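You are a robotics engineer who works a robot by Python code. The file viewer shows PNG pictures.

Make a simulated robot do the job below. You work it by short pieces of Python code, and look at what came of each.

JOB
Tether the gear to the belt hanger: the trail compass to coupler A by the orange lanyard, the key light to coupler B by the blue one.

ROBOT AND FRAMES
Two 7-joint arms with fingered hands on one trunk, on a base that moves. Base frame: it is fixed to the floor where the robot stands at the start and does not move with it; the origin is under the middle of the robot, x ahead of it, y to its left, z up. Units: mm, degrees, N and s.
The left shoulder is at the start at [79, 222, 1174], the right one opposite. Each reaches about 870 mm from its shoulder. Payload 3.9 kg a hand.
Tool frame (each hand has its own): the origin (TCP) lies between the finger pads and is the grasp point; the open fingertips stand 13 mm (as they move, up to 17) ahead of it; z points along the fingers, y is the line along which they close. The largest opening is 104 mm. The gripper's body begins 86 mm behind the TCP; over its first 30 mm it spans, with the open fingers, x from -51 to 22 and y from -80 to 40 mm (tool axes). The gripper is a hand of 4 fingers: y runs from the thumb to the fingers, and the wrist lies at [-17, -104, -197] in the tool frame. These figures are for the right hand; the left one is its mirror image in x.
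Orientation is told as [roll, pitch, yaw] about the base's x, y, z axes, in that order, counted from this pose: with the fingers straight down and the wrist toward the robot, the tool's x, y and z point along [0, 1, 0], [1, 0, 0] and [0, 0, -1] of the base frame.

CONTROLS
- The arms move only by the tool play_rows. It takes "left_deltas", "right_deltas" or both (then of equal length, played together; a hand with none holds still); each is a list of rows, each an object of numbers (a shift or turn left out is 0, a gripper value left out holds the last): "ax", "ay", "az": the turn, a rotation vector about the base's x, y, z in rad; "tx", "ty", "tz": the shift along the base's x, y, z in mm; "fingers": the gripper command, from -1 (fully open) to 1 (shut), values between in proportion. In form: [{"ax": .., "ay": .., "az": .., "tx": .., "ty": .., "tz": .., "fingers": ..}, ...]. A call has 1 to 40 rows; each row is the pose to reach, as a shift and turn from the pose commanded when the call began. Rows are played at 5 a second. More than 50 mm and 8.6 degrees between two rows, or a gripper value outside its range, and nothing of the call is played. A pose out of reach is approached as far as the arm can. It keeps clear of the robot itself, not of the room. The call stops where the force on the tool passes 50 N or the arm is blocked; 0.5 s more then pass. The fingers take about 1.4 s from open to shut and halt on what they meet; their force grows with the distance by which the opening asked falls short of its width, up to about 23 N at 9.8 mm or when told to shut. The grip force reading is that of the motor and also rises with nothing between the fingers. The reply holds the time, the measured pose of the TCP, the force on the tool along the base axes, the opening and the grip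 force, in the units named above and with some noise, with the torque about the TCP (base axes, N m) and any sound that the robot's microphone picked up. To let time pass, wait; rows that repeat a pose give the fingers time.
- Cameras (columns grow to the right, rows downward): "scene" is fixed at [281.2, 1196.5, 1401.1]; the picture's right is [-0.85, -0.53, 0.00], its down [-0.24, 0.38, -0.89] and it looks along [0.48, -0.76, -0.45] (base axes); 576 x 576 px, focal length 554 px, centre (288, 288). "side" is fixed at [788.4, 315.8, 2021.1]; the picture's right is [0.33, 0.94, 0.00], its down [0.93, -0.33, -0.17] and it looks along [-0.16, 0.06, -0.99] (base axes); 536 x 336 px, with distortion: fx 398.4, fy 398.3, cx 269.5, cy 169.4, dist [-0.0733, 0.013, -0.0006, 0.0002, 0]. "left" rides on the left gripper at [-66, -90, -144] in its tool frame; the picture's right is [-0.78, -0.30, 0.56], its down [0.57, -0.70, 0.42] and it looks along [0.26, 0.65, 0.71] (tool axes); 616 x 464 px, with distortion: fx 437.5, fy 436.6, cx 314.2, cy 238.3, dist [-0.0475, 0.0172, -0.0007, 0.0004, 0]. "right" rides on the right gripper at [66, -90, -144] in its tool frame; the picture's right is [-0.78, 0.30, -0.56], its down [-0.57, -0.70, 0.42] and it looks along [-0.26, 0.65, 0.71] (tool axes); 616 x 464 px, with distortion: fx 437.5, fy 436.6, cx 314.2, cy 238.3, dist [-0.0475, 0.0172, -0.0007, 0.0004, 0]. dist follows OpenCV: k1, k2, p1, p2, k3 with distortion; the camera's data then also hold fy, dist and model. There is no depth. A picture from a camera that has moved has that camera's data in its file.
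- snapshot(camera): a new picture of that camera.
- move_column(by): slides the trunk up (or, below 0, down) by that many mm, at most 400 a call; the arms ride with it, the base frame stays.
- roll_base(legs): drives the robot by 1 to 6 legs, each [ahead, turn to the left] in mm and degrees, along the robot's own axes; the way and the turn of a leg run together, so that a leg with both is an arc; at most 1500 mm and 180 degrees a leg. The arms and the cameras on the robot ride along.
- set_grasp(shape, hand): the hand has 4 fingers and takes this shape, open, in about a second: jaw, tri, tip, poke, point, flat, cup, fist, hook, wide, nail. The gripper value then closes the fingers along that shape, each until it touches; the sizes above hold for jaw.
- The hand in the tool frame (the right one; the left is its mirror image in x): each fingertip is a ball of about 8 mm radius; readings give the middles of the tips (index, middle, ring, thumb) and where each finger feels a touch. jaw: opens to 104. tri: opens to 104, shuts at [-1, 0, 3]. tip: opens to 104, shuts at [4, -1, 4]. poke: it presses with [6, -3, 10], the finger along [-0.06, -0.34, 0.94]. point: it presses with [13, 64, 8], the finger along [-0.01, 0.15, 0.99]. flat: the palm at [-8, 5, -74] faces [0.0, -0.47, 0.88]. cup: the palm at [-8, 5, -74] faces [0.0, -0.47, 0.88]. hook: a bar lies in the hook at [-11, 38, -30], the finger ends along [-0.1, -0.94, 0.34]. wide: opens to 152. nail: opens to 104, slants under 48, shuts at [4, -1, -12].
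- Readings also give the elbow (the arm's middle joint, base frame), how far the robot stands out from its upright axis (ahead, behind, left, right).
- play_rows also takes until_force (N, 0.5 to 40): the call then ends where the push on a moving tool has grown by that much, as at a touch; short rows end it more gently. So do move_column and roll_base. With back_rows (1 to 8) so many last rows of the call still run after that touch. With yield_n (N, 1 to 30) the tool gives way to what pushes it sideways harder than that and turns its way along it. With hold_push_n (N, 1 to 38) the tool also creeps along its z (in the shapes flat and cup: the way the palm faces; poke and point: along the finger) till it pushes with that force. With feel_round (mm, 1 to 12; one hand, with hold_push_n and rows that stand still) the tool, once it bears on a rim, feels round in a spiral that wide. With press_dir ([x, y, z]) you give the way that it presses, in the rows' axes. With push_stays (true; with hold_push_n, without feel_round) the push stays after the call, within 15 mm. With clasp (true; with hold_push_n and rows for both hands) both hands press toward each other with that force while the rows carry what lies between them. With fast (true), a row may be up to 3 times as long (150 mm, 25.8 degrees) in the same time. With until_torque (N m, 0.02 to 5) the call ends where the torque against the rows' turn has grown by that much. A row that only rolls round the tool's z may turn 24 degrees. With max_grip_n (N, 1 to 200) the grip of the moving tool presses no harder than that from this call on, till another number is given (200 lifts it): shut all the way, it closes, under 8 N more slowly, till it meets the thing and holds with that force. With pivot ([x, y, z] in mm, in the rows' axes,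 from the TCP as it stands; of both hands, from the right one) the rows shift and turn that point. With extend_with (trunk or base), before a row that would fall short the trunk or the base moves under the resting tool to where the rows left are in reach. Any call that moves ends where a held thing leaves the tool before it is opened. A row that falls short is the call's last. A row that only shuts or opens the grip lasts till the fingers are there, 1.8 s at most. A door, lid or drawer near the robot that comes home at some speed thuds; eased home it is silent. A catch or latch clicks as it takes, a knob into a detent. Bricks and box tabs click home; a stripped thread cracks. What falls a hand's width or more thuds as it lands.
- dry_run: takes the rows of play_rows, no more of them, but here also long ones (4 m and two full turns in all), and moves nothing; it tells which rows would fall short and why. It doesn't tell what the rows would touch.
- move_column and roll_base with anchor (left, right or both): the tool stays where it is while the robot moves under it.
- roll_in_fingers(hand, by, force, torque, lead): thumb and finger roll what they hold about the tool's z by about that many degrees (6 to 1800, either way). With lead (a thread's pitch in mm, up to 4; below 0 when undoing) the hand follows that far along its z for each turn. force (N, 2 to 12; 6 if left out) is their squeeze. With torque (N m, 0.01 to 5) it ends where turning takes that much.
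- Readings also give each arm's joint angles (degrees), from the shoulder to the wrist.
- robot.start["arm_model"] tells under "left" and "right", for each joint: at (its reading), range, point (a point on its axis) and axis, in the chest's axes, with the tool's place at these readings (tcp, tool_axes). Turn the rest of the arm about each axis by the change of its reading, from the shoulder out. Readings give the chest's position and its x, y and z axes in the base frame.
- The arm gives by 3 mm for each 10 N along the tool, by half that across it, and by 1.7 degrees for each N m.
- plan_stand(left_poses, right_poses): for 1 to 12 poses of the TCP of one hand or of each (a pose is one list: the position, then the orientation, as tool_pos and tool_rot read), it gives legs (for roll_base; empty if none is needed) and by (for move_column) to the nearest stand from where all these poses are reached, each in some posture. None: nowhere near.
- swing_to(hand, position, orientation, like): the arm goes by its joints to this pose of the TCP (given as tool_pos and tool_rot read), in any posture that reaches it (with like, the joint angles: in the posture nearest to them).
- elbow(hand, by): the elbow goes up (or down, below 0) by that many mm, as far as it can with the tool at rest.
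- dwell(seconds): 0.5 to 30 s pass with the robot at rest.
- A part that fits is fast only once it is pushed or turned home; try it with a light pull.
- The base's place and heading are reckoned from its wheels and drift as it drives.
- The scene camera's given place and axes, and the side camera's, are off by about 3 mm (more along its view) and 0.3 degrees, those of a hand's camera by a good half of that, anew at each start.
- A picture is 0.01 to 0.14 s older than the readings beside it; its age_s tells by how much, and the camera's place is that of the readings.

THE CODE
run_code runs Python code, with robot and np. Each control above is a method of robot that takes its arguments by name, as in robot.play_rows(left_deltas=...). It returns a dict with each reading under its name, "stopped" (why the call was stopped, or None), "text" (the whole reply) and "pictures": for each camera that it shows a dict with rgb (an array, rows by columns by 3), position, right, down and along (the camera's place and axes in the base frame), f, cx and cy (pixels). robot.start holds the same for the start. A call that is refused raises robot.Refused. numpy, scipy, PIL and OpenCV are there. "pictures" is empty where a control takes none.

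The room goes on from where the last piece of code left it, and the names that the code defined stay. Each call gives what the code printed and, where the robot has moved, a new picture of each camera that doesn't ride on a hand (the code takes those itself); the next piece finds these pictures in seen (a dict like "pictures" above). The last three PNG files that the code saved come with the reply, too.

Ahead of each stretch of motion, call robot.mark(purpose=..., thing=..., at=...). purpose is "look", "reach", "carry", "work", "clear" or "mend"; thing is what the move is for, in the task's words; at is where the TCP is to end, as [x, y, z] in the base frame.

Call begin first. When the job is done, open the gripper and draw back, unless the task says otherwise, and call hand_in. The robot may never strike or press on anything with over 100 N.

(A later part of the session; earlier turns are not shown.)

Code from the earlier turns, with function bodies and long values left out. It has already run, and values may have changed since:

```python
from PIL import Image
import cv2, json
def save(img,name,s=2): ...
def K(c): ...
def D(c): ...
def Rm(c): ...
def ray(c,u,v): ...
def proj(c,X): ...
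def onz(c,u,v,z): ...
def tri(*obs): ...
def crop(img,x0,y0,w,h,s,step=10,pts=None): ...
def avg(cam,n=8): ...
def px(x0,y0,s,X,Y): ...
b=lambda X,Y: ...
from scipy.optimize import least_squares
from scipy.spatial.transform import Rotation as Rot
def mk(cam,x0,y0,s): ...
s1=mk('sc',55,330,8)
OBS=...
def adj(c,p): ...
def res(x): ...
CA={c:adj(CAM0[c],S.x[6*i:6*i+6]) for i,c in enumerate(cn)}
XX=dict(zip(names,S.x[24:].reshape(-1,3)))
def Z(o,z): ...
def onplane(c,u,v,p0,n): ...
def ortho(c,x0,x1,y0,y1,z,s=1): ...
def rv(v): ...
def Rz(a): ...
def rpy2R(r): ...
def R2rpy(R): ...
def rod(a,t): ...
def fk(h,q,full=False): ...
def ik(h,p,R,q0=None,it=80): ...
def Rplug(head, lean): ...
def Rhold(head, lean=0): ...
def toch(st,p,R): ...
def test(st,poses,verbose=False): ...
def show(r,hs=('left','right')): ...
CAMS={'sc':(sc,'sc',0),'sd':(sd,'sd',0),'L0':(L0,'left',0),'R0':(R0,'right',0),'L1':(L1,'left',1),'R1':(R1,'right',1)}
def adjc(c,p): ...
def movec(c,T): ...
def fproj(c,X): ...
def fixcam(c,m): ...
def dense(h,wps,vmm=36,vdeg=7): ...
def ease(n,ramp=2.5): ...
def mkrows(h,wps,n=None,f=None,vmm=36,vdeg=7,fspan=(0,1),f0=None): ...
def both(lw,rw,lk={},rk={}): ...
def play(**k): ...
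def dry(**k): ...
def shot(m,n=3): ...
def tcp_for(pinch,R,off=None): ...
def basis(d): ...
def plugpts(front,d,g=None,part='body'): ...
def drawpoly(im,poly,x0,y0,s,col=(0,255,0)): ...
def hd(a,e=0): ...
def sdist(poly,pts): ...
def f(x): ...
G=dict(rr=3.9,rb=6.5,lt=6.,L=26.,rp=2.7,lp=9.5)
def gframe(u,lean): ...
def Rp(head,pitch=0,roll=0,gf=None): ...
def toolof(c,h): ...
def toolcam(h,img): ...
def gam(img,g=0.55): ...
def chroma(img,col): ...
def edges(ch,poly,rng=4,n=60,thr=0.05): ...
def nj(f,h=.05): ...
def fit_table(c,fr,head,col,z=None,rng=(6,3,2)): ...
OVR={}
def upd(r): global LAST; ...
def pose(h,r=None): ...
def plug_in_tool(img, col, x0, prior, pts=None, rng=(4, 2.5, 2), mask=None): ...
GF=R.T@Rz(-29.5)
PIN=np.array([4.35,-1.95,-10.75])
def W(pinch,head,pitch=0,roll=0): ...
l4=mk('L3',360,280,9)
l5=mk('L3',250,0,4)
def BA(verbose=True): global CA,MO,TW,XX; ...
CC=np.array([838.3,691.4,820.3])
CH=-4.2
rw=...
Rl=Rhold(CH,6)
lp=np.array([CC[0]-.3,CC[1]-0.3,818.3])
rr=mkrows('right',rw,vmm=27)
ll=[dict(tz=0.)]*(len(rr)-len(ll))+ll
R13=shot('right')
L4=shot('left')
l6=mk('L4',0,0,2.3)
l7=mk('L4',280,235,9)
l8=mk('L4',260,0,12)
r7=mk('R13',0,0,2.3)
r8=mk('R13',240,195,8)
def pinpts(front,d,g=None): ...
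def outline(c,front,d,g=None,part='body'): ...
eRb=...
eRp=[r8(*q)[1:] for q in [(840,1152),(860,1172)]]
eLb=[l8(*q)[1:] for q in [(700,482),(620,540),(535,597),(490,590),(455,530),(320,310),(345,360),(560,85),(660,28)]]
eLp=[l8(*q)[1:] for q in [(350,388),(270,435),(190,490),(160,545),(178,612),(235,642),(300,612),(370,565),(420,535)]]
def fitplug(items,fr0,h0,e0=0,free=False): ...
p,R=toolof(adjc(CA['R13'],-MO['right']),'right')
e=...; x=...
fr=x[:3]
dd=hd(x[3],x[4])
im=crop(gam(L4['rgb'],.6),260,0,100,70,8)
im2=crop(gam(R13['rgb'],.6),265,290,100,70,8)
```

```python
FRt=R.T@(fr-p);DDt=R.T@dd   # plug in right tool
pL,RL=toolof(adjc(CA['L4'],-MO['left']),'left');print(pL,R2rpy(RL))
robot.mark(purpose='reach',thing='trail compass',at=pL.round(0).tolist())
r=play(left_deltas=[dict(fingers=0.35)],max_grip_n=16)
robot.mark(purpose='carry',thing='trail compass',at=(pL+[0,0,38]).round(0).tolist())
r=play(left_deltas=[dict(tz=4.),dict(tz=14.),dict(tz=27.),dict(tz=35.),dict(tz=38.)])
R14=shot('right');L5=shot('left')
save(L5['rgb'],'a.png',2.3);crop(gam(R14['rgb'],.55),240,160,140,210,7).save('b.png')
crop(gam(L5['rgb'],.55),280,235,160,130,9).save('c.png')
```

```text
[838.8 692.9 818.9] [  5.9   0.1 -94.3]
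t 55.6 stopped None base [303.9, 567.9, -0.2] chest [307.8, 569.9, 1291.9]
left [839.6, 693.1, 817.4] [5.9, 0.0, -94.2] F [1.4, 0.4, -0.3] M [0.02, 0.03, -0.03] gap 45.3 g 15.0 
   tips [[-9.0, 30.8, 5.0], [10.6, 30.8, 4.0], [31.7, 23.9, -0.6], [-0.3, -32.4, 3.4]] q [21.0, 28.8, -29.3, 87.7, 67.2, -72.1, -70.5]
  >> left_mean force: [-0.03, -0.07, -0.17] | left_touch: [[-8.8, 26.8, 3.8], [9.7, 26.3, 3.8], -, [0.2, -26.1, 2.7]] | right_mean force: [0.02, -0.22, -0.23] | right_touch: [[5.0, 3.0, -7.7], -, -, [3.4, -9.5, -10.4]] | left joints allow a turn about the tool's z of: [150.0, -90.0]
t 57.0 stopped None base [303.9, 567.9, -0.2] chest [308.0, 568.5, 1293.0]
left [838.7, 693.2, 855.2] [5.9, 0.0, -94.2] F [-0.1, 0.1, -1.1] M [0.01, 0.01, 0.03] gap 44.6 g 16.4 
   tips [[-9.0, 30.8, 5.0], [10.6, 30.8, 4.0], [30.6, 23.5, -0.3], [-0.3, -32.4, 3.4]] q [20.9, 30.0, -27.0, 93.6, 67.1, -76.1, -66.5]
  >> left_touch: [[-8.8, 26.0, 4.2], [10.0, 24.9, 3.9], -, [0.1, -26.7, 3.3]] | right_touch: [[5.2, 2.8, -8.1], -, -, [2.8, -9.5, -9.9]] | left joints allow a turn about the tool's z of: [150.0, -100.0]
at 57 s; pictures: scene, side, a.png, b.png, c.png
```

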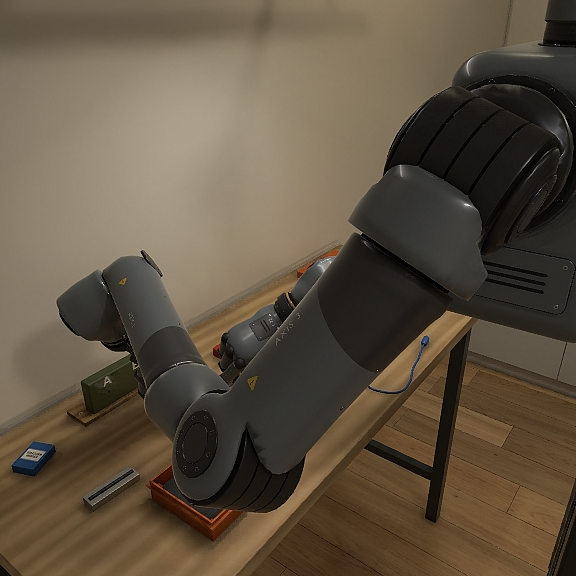

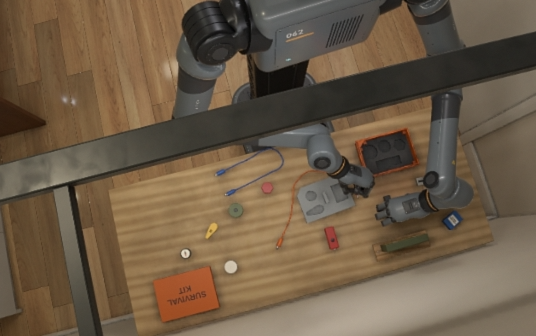

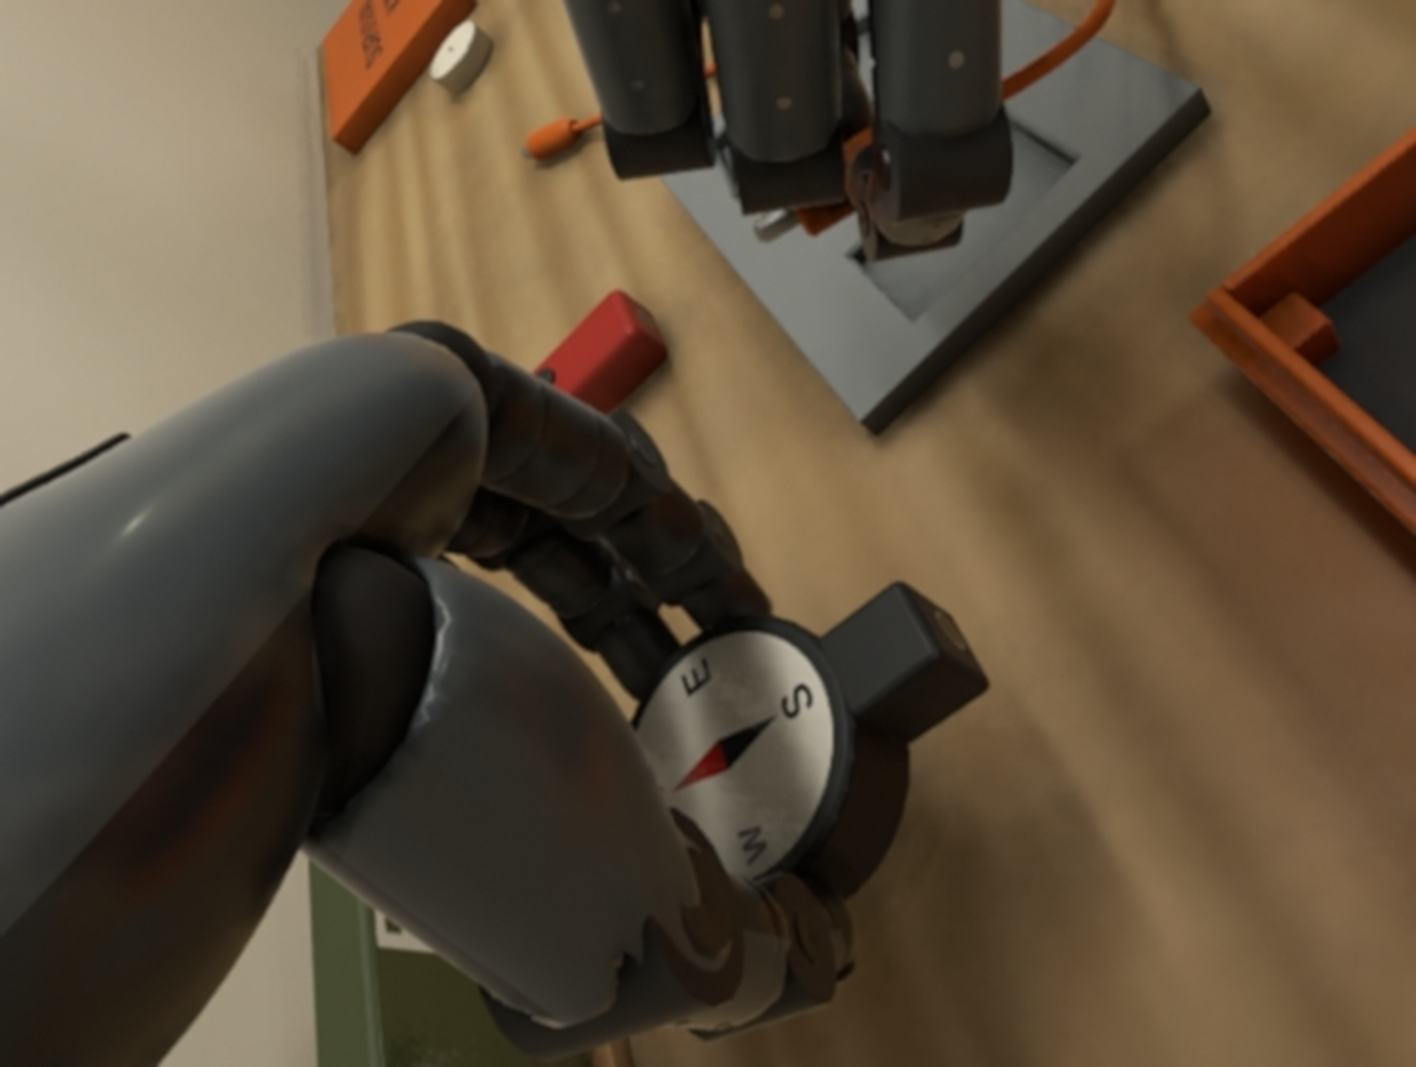

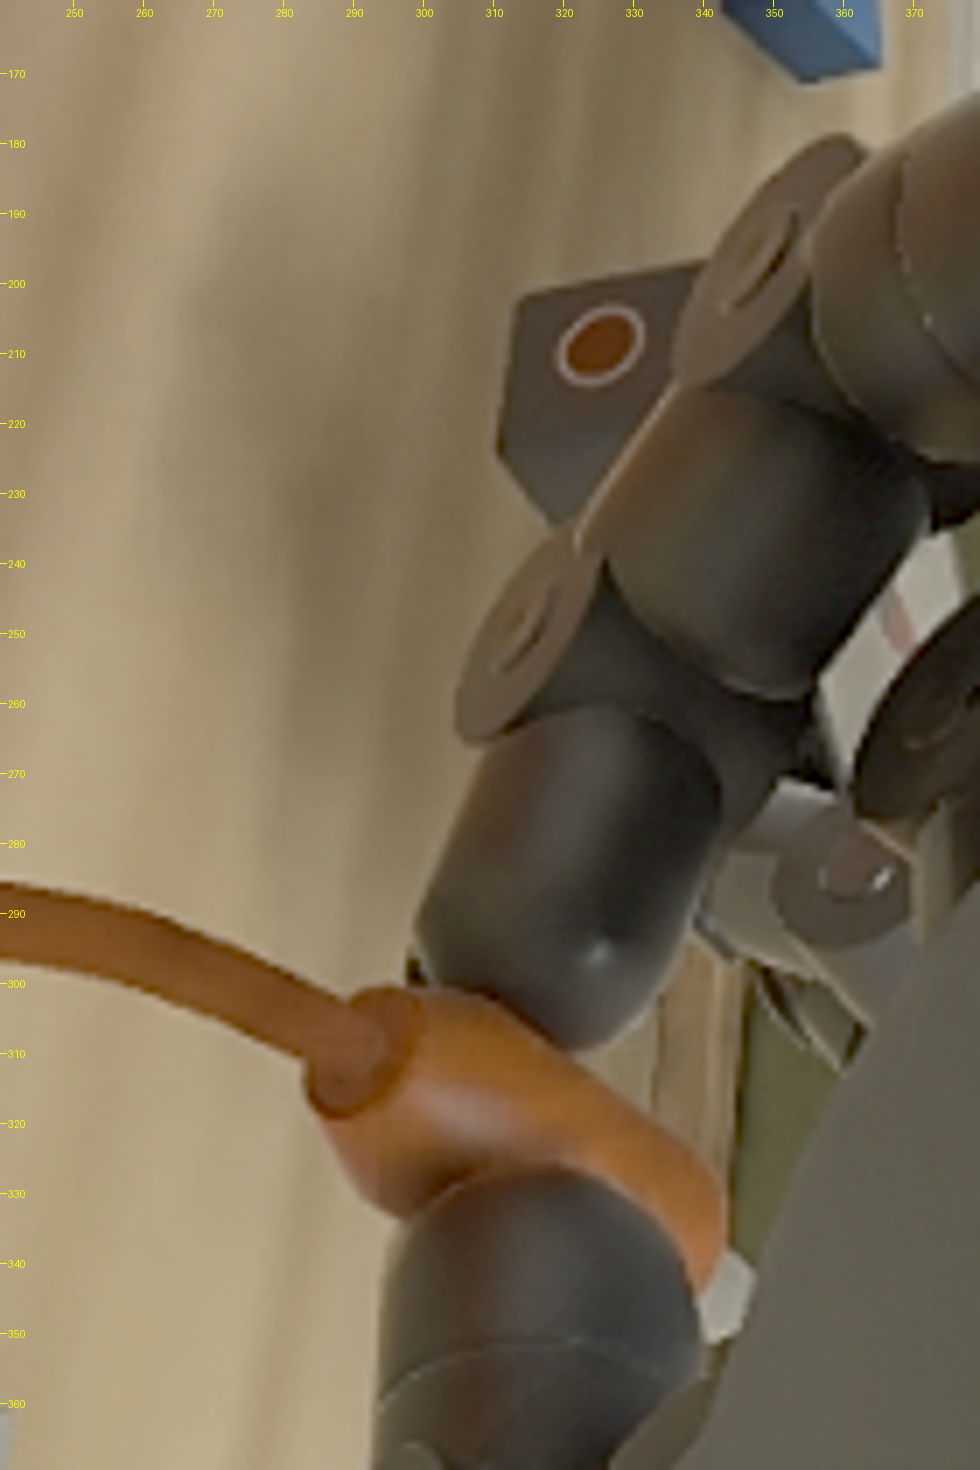

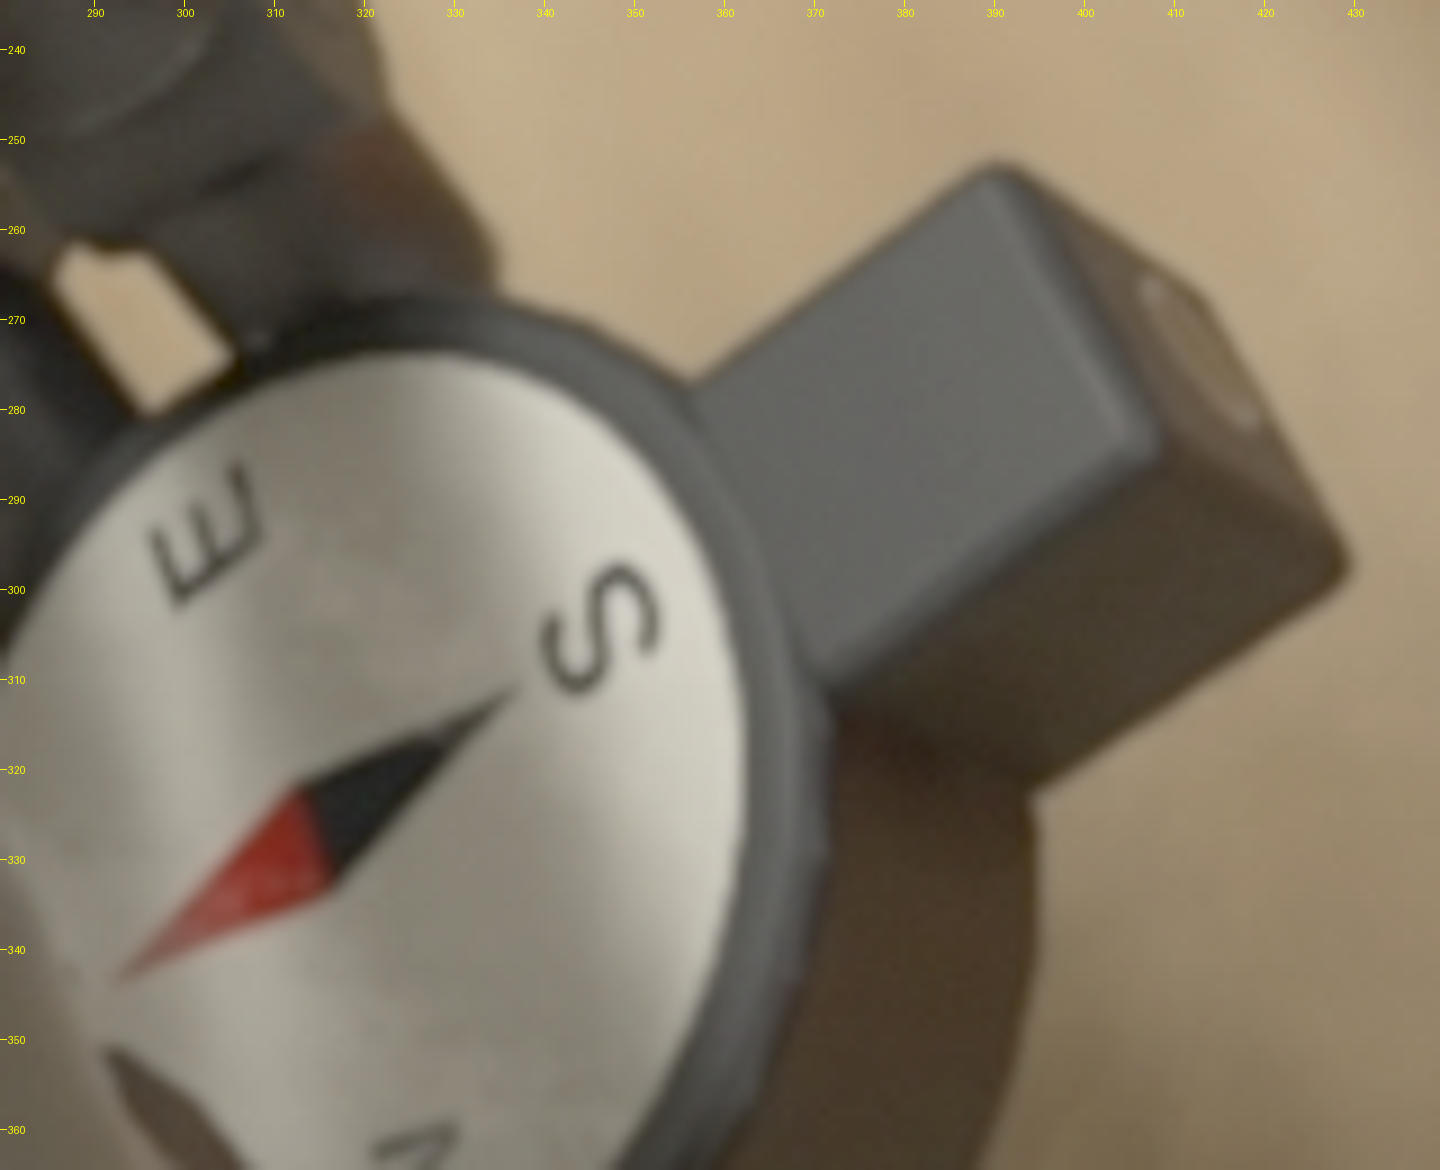

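```python
CAMS['L5']=(L5,'left',1)
l9=mk('L5',0,0,2.3);l10=mk('L5',280,235,9);r9=mk('R13',240,160,7)
OBS['trayBL'].append(l9(860,421));OBS['trayFL'].append(l9(1199,85));OBS['candle'].append(l9(452,50))
OBS['boxC']=[l9(1191,317),l6(1116,190),l5(1189,701),r7(503,449)]
OBS['csock2']=[l10(1200,352),r9(600,346)]
OBS['lidBL']=OBS['lidBL']
BA(['csock','csock2','boxC','trayBL','compass'])
x,e=fitplug([(CA['R13'],'body',eRb),(CA['R13'],'pin',eRp),(CA['L4'],'body',eLb),(CA['L4'],'pin',eLp)],fr,CH,12)
fr=x[:3];dd=hd(x[3],x[4]);print(x,e)
print('pin tip in L5',fproj(CA['L5'],fr+dd*(G['lp']-G['rp']))*2.3)
p,R=toolof(adjc(CA['R13'],-MO['right']),'right');OVR['right']=(p,R)
FRt=R.T@(fr-p);DDt=R.T@dd
def align(R,DDt,dw):
    d=R@DDt;ax=np.cross(d,dw);a=np.arcsin(np.linalg.norm(ax));return rv(ax/np.linalg.norm(ax)*a)@R
def tipat(Rn,tip): return np.array(tip)-Rn@(FRt+G['lp']*DDt)
SK=XX['csock2'];SD=hd(-3.8,0)
Rn=align(R,DDt,hd(-3.8,1.5))
w=[(tipat(Rn,SK-17*SD+[0,-35,6]),Rn),(tipat(Rn,SK-12*SD),Rn)]
print(w[-1][0],R2rpy(Rn))
rows=mkrows('right',w,vmm=14,vdeg=3)
dry(right_deltas=rows)
```

```text
{'sc': array([-0.47,  0.05, -1.54, -0.11,  0.14,  0.14]), 'sd': array([ 0.56, -0.04,  1.41, -0.01,  0.42, -0.  ]), 'left': array([ 0.21, -0.81, -1.43,  0.1 ,  0.09,  0.07]), 'right': array([-0.32, -0.89, -1.88, -0.02,  0.07, -0.11])} [4.62 4.56 0.35] 30.73978107933083
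compass [838.6 692.3 820.7] [[-0.0, -0.0], [0.0, 0.1], [0.0, -0.0], [-0.0, 0.0]]
trayBL [790.6 608.8 809.8] [[-0.0, -0.3], [0.3, 0.2], [0.2, 0.1], [0.3, -0.0], [0.2, 0.5], [0.1, 0.2]]
plateFL [932.  784.5 807.5] [[-0.1, -1.1], [0.0, 0.2]]
csock [794.8 695.8 810.7] [[-0.2, -0.1], [-0.1, -0.2], [-0.1, 0.4]]
boxC [727.5 665.7 827.2] [[-0.5, -0.2], [0.2, 0.2], [0.6, -0.1], [0.1, 0.1]]
csock2 [794.7 696.6 848.1] [[-0.0, -0.0], [-0.0, -0.0]]
[765.6 611.  869.4  -7.   13.2] 1.1252666589690117
pin tip in L5 [[765.8 229.1]]
[766.3 700.5 841.9] [-20.5  -3.7  75. ]
{'right_deltas': 9} every row is in reach
right fingertips at the last pose, as now bent (base frame): [[756.0, 710.0, 850.0], [755.0, 696.0, 898.0], [769.0, 690.0, 911.0], [756.0, 686.0, 852.0]]
at 57 s; pictures: scene, side
```

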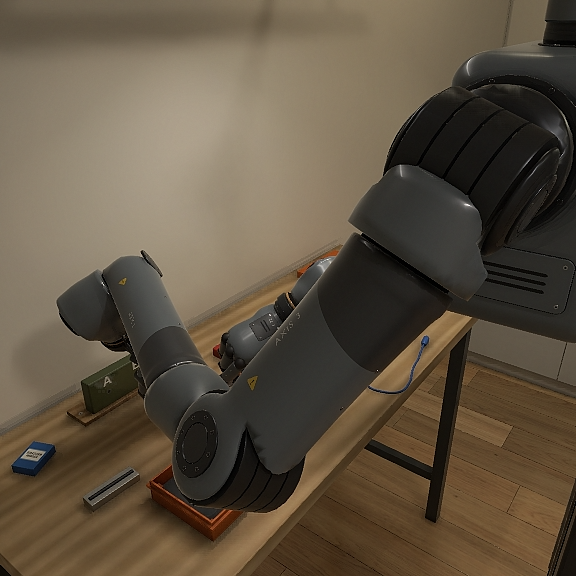

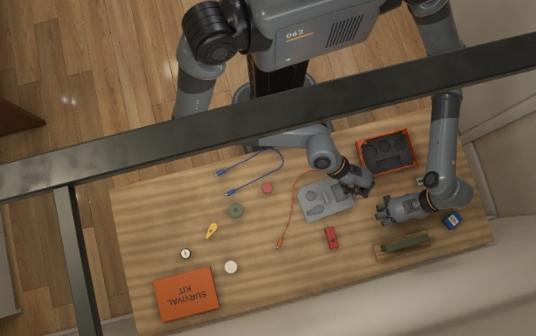

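```python
robot.mark(purpose='carry',thing='orange lanyard',at=w[-1][0].round(0).tolist())
r=play(right_deltas=rows)
CMD={'right':(w[-1][0].copy(),Rn)}
R15=shot('right');L6=shot('left')
p,R=CMD['right']
tc=toolcam('right',R15['rgb'])
im=crop(gam(R15['rgb'],.55),265,255,120,120,9,pts=fproj(tc,[R.T@(SK-p)]))
for pt in['body','pin']: drawpoly(im,outline(tc,FRt,DDt,part=pt),265,255,9,(0,255,255))
im.save('a.png')
c=dict(CA['L5'])
im=crop(gam(L6['rgb'],.55),350,150,200,180,7)
for pt in['body','pin']: drawpoly(im,outline(c,p+R@FRt,R@DDt,part=pt),350,150,7,(0,255,255))
im.save('b.png')
save(np.hstack([L6['rgb'],R15['rgb']]),'c.png',1.4)
```

```text
t 59.2 stopped None base [303.9, 567.9, -0.2] chest [307.9, 568.6, 1293.0]
right [766.3, 700.4, 841.6] [-20.4, -3.8, 75.0] F [0.0, 0.0, 0.0] M [0.04, 0.0, 0.02] gap 6.2 g 6.3 
   tips [[8.2, 7.6, -12.2], [-11.2, -2.2, -57.3], [-29.5, -4.3, -63.8], [-1.9, -14.6, -12.7]] q [23.8, 17.0, -67.6, 96.3, 8.0, -47.0, -0.7]
  >> left_touch: [[-9.5, 24.3, 4.0], [9.6, 25.3, 3.9], -, [-1.5, -27.3, 2.4]] | right_touch: [[4.7, 2.4, -7.7], -, -, [1.8, -7.6, -11.3]] | right joints allow a turn about the tool's z of: [50.0, -80.0]
at 59 s; pictures: scene, side, a.png, b.png, c.png
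```

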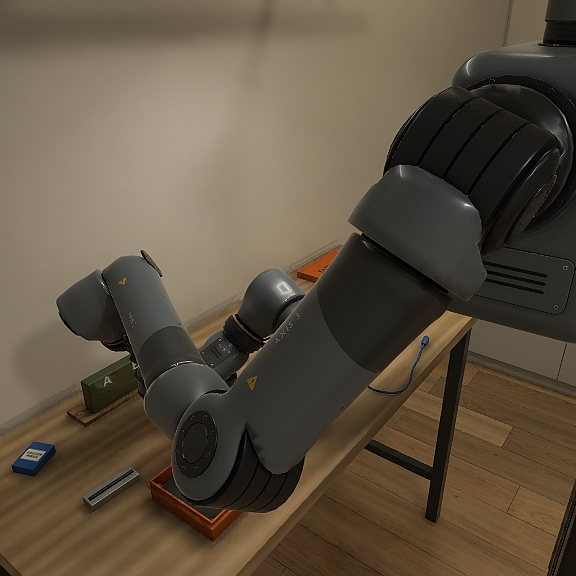

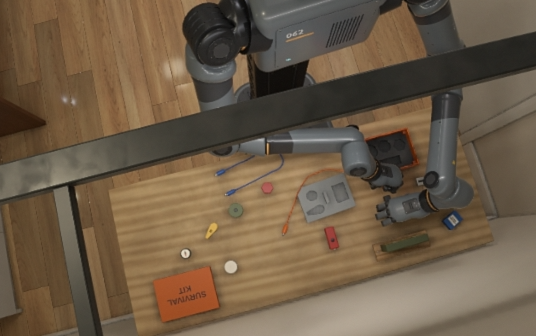

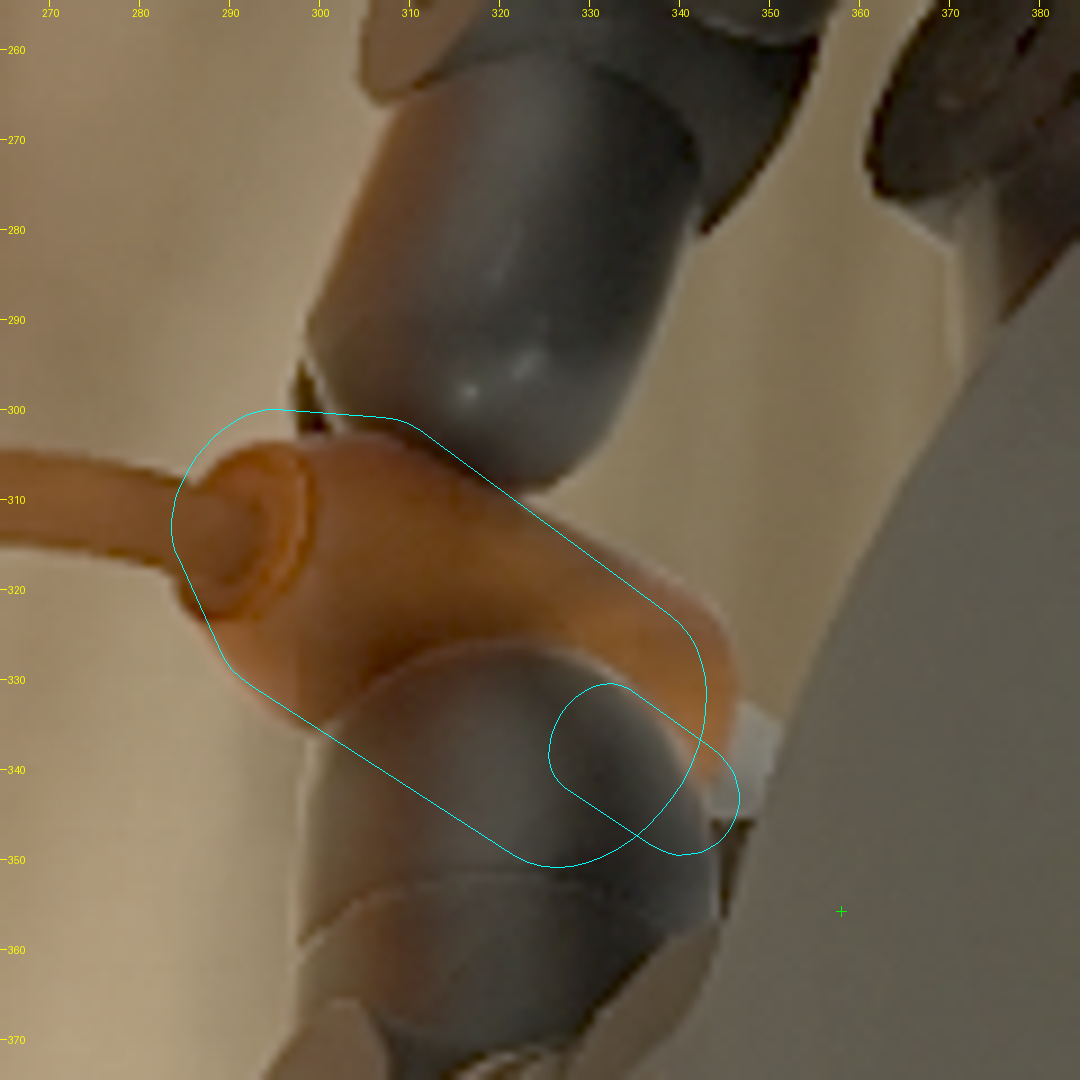

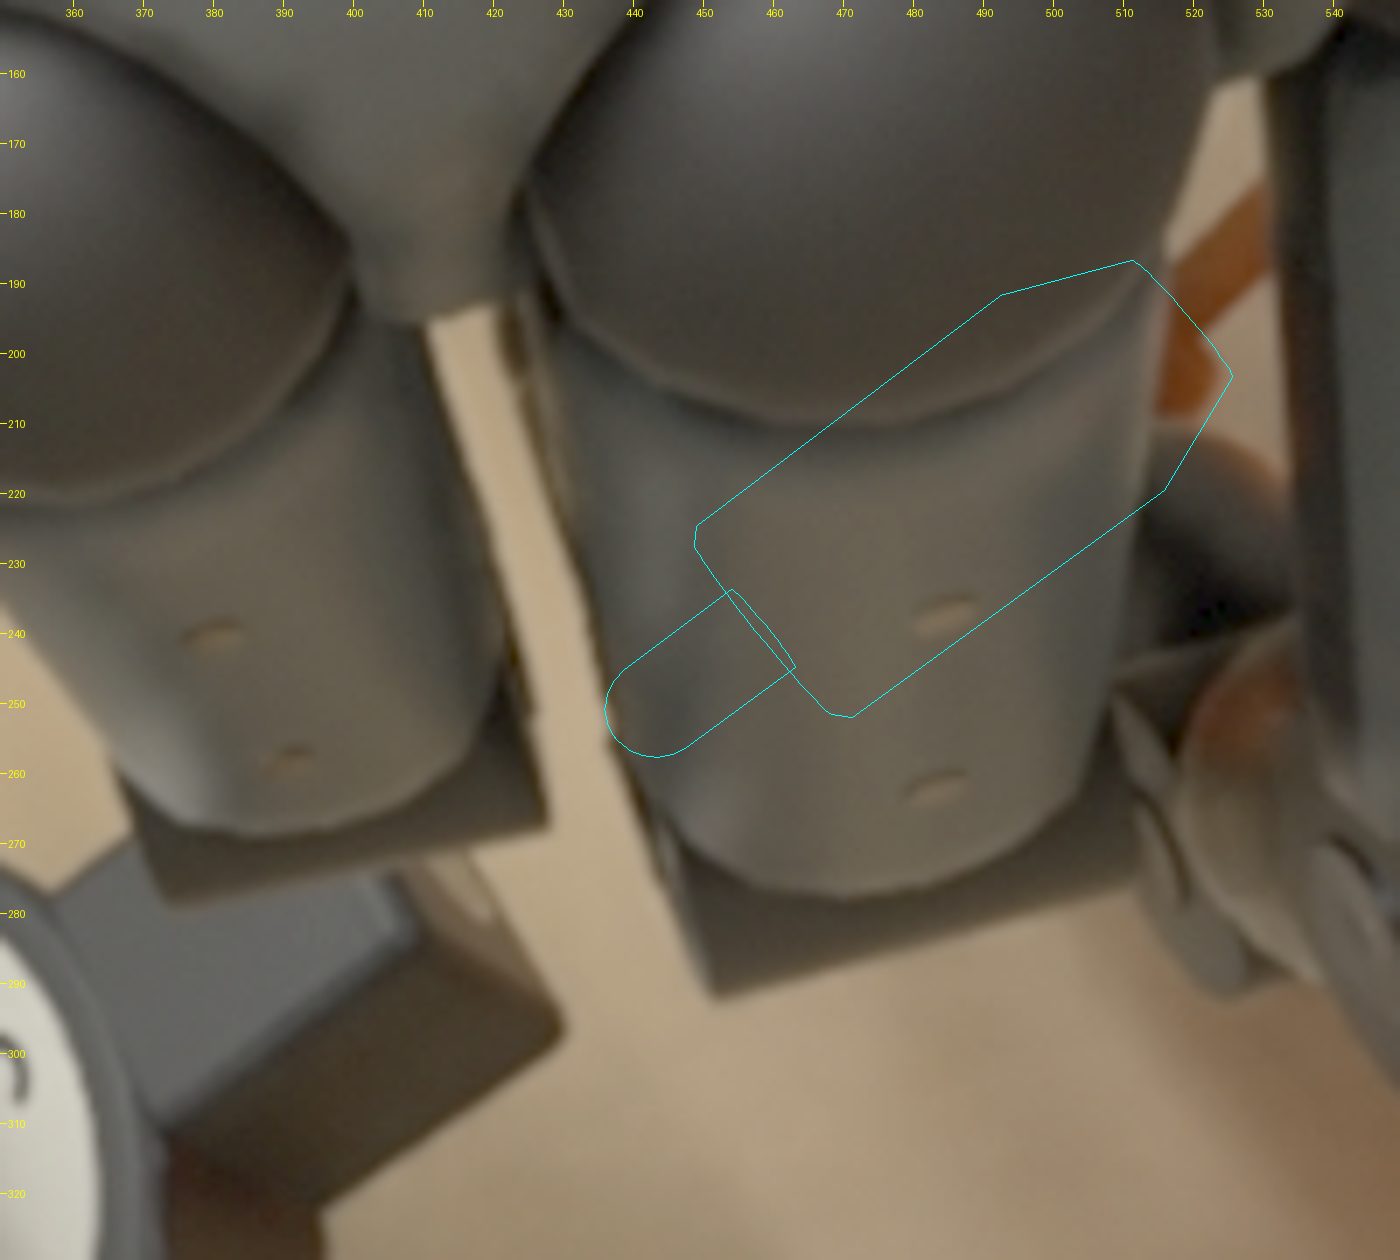

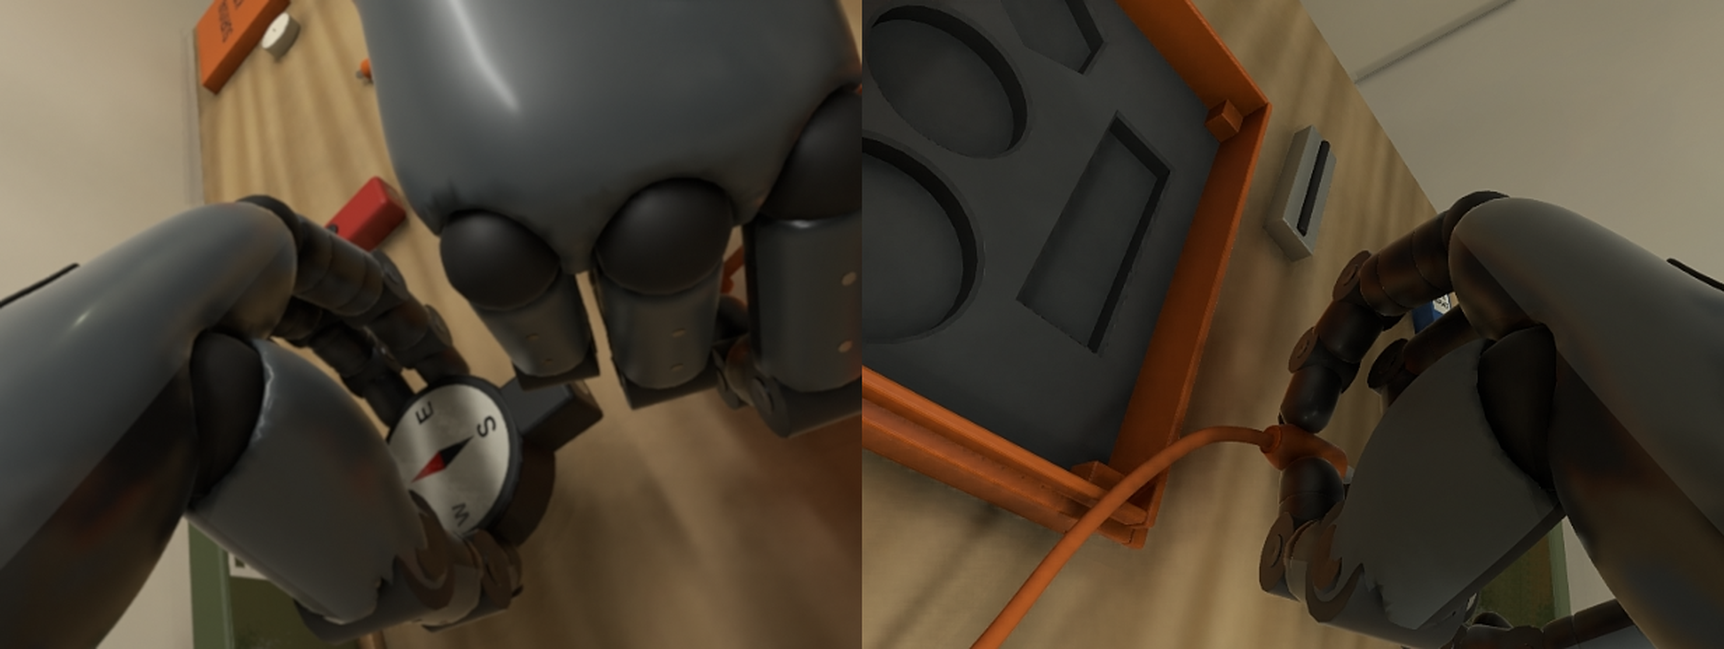

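```python
def ring(front,d,s,rad,n=48):
    d,a,b=basis(np.array(d,float));th=np.linspace(0,2*np.pi,n,endpoint=False);return front+s*d+rad*(np.outer(np.cos(th),a)+np.outer(np.sin(th),b))
def rearout(c,front,d): return cv2.convexHull(fproj(c,ring(front,d,-G['L'],G['rr'])).astype('f4'))[:,0]
def out2(c,front,d,pt): return rearout(c,front,d) if pt=='rear' else outline(c,front,d,None,pt)
def fitT(items,FRt0,DDt0,sig=(1.5,.8,1.2,10,10),extra=None):
    # items: (camera in tool frame, part, edge points); x: centre shift in the grasp frame, yaw, pitch
    C0=FRt0-13*DDt0;l=GF.T@DDt0;a0=np.degrees([np.arctan2(l[1],l[0]),np.arcsin(l[2])])
    def fd(x): d=GF@hd(a0[0]+x[3],a0[1]+x[4]);return C0+GF@x[:3]+13*d,d
    def f(x):
        fr,d=fd(x);return np.concatenate([sdist(out2(c,fr,d,pt),E)/.8 for c,pt,E in items if len(E)]+[x/sig]+([extra(fr,d)] if extra else []))
    S=least_squares(f,np.zeros(5),jac=nj(f),loss='soft_l1');J=S.jac
    print('change',S.x,'abs yaw,pitch',a0+S.x[3:],'sd',np.sqrt(np.diag(np.linalg.inv(J.T@J))),'maxres',np.abs(S.fun).max().round(1))
    return fd(S.x)
def camT(c,p,R):
    c=dict(c);c['position']=R.T@(c['position']-p)
    for k in['right','down','along']: c[k]=R.T@c[k]
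    return c
q=lambda L:[px(265,255,9,*a) for a in L]
eb=q([(240,450),(290,440),(360,433),(410,441),(470,468),(545,505),(620,550),(700,592),(733,640),(738,700),(722,760),(178,590),(205,640),(240,690),(290,728)])
ep=q([(745,700),(775,718)])
er=q([(283,443),(312,480),(313,530),(280,590),(235,620),(195,617)])
eL=[px(350,150,7,*a) for a in [(1205,340),(1222,375),(1208,405)]]
p,R=CMD['right'];cL=camT(CA['L5'],p,R)
FR2,DD2=fitT([(tc,'body',eb),(tc,'pin',ep),(tc,'rear',er),(cL,'body',eL)],FRt,DDt)
d=R@DD2;print('world head,pitch',np.degrees([np.arctan2(d[1],d[0]),np.arcsin(d[2])]),'tip-sock',p+R@(FR2+G['lp']*DD2)-SK)
im=crop(gam(R15['rgb'],.55),265,285,100,80,9)
for pt in['body','pin','rear']: drawpoly(im,out2(tc,FR2,DD2,pt),265,285,9,(0,255,255))
im.save('a.png')
im=crop(gam(L6['rgb'],.55),400,160,150,140,7)
for pt in['body','pin']: drawpoly(im,out2(cL,FR2,DD2,pt),400,160,7,(0,255,255))
im.save('b.png')
```

```text
change [ 0.4 -0.1  0.7  5.7  4.6] abs yaw,pitch [ 2.8 17.5] sd [0.5 0.3 0.3 0.8 0.9] maxres 2.4
world head,pitch [1.7 6.1] tip-sock [-11.5   2.9   2.5]
at 59 s; pictures: a.png, b.png
```

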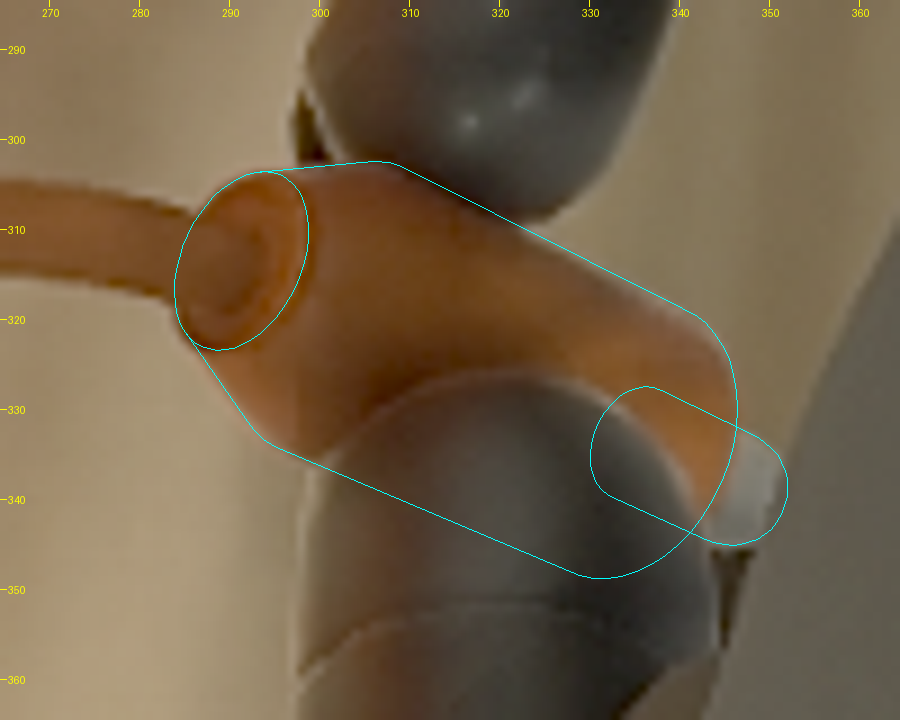

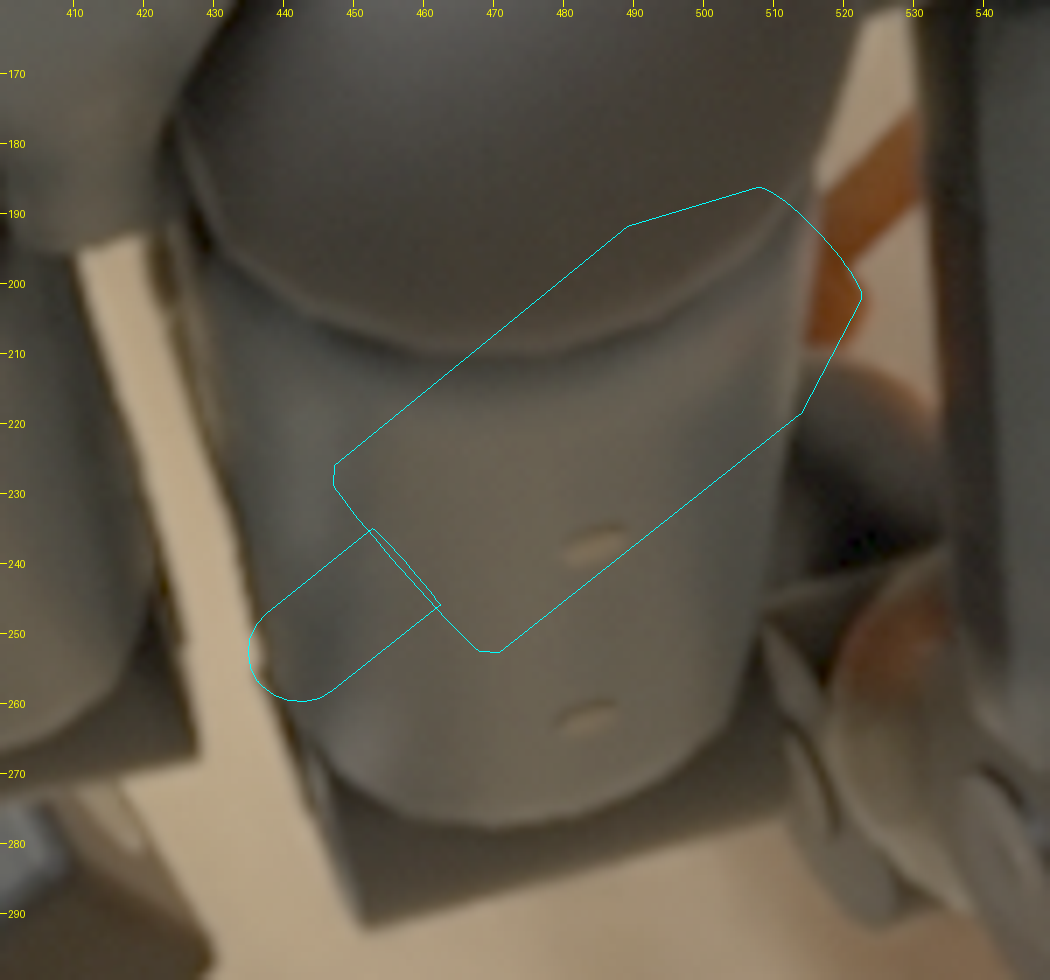

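```python
FRt,DDt=FR2,DD2
OVR['right']=CMD['right']
p,R=CMD['right']
Rn=align(R,DDt,hd(-3.0,4.5))
def row_to(p,R,pn,Rn,**kw):
    v=Rot.from_matrix(Rn@R.T).as_rotvec();t=pn-p
    return dict(tx=float(t[0]),ty=float(t[1]),tz=float(t[2]),ax=float(v[0]),ay=float(v[1]),az=float(v[2]),**kw)
rows=mkrows('right',[(tipat(Rn,SK-5*SD),Rn)],n=3)
rows+=[row_to(p,R,tipat(Rn,SK+s*SD),Rn) for s in np.arange(-3,14.1,1.5)]
d=dry(right_deltas=rows)
```

```text
{'right_deltas': 15} every row is in reach
right fingertips at the last pose, as now bent (base frame): [[782.0, 708.0, 848.0], [781.0, 694.0, 896.0], [795.0, 686.0, 909.0], [782.0, 684.0, 851.0]]
at 59 s; pictures: scene, side
```

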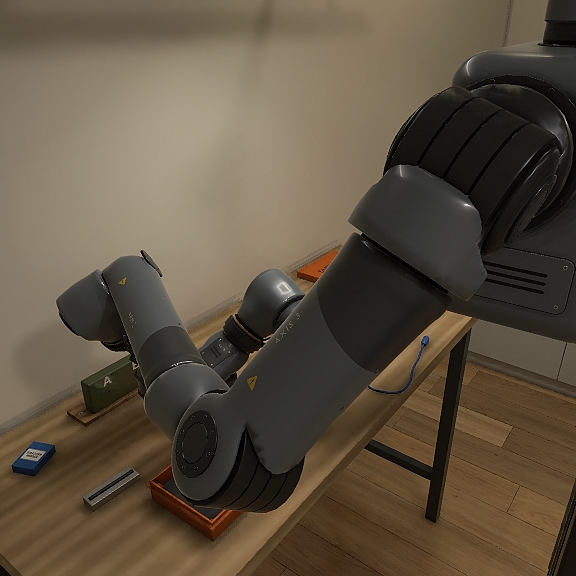

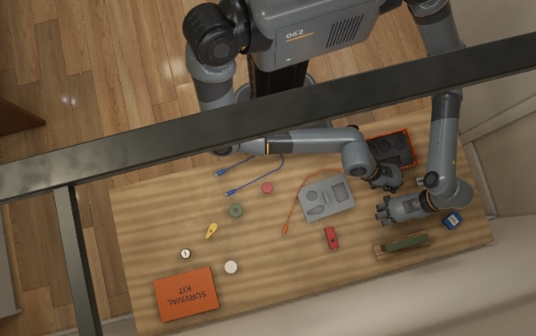

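```python
rows=rows[:-2]
robot.mark(purpose='work',thing='orange lanyard into trail compass',at=tipat(Rn,SK+10*SD).round(0).tolist())
r=play(right_deltas=rows,until_force=3.0)
def look2(name,SKp,cLw):
    global Rv,Lv,tc
    Rv=shot('right');Lv=shot('left')
    p1,R1_=pose('right');p2,R2_=toolof(Rv,'right');p=(p1+p2)/2
    t=p+R1_@(FRt+G['lp']*DDt)-SKp;print('tip rel socket: along %.1f left %.1f up %.1f'%(t@SD,t@np.cross([0,0,1],SD),t[2]))
    tc=toolcam('right',Rv['rgb'])
    im=crop(gam(Rv['rgb'],.5),265,275,110,110,9,pts=fproj(tc,[R1_.T@(SKp-p)]))
    for pt in['body','pin']: drawpoly(im,outline(tc,FRt,DDt,part=pt),265,275,9,(0,255,255))
    im.save('a.png')
    im=crop(gam(Lv['rgb'],.5),330,190,180,150,7,pts=fproj(cLw,[SKp]))
    for pt in['body','pin']: drawpoly(im,outline(cLw,p+R1_@FRt,R1_@DDt,part=pt),330,190,7,(0,255,255))
    im.save('b.png')
    save(np.hstack([Lv['rgb'],Rv['rgb']]),'c.png',1.4)
look2('',SK,CA['L5'])
```

```text
t 62.2 stopped stopped in row 12 (right hand): the force on the tool changed by as much as was asked; the commanded pose now lies on the row's line, as far along as the tool got base [303.9, 567.9, -0.2] chest [307.9, 568.5, 1293.1]
right [781.2, 698.8, 839.3] [-18.7, -3.8, 70.3] F [-1.0, 0.9, 0.2] M [-0.01, 0.04, 0.03] gap 5.8 g 10.3 
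   tips [[8.2, 7.6, -12.2], [-11.2, -2.2, -57.3], [-29.5, -4.3, -63.8], [0.9, -13.5, -12.5]] q [23.9, 14.9, -65.5, 93.3, 7.5, -48.0, 2.0]
  >> left_touch: [[-9.1, 25.4, 4.4], [9.8, 25.4, 3.9], -, [-0.2, -26.4, 3.8]] | right_touch: [[4.4, 4.0, -5.5], -, -, [3.5, -8.6, -7.4]] | right joints allow a turn about the tool's z of: [50.0, -80.0] | stopped in row 12 (right hand): the force on the tool changed by as much as was asked; the commanded pose now lies on the row's line, as far along as the tool got
tip rel socket: along 3.4 left -0.1 up -0.6
at 62 s; pictures: scene, side, a.png, b.png, c.png
```

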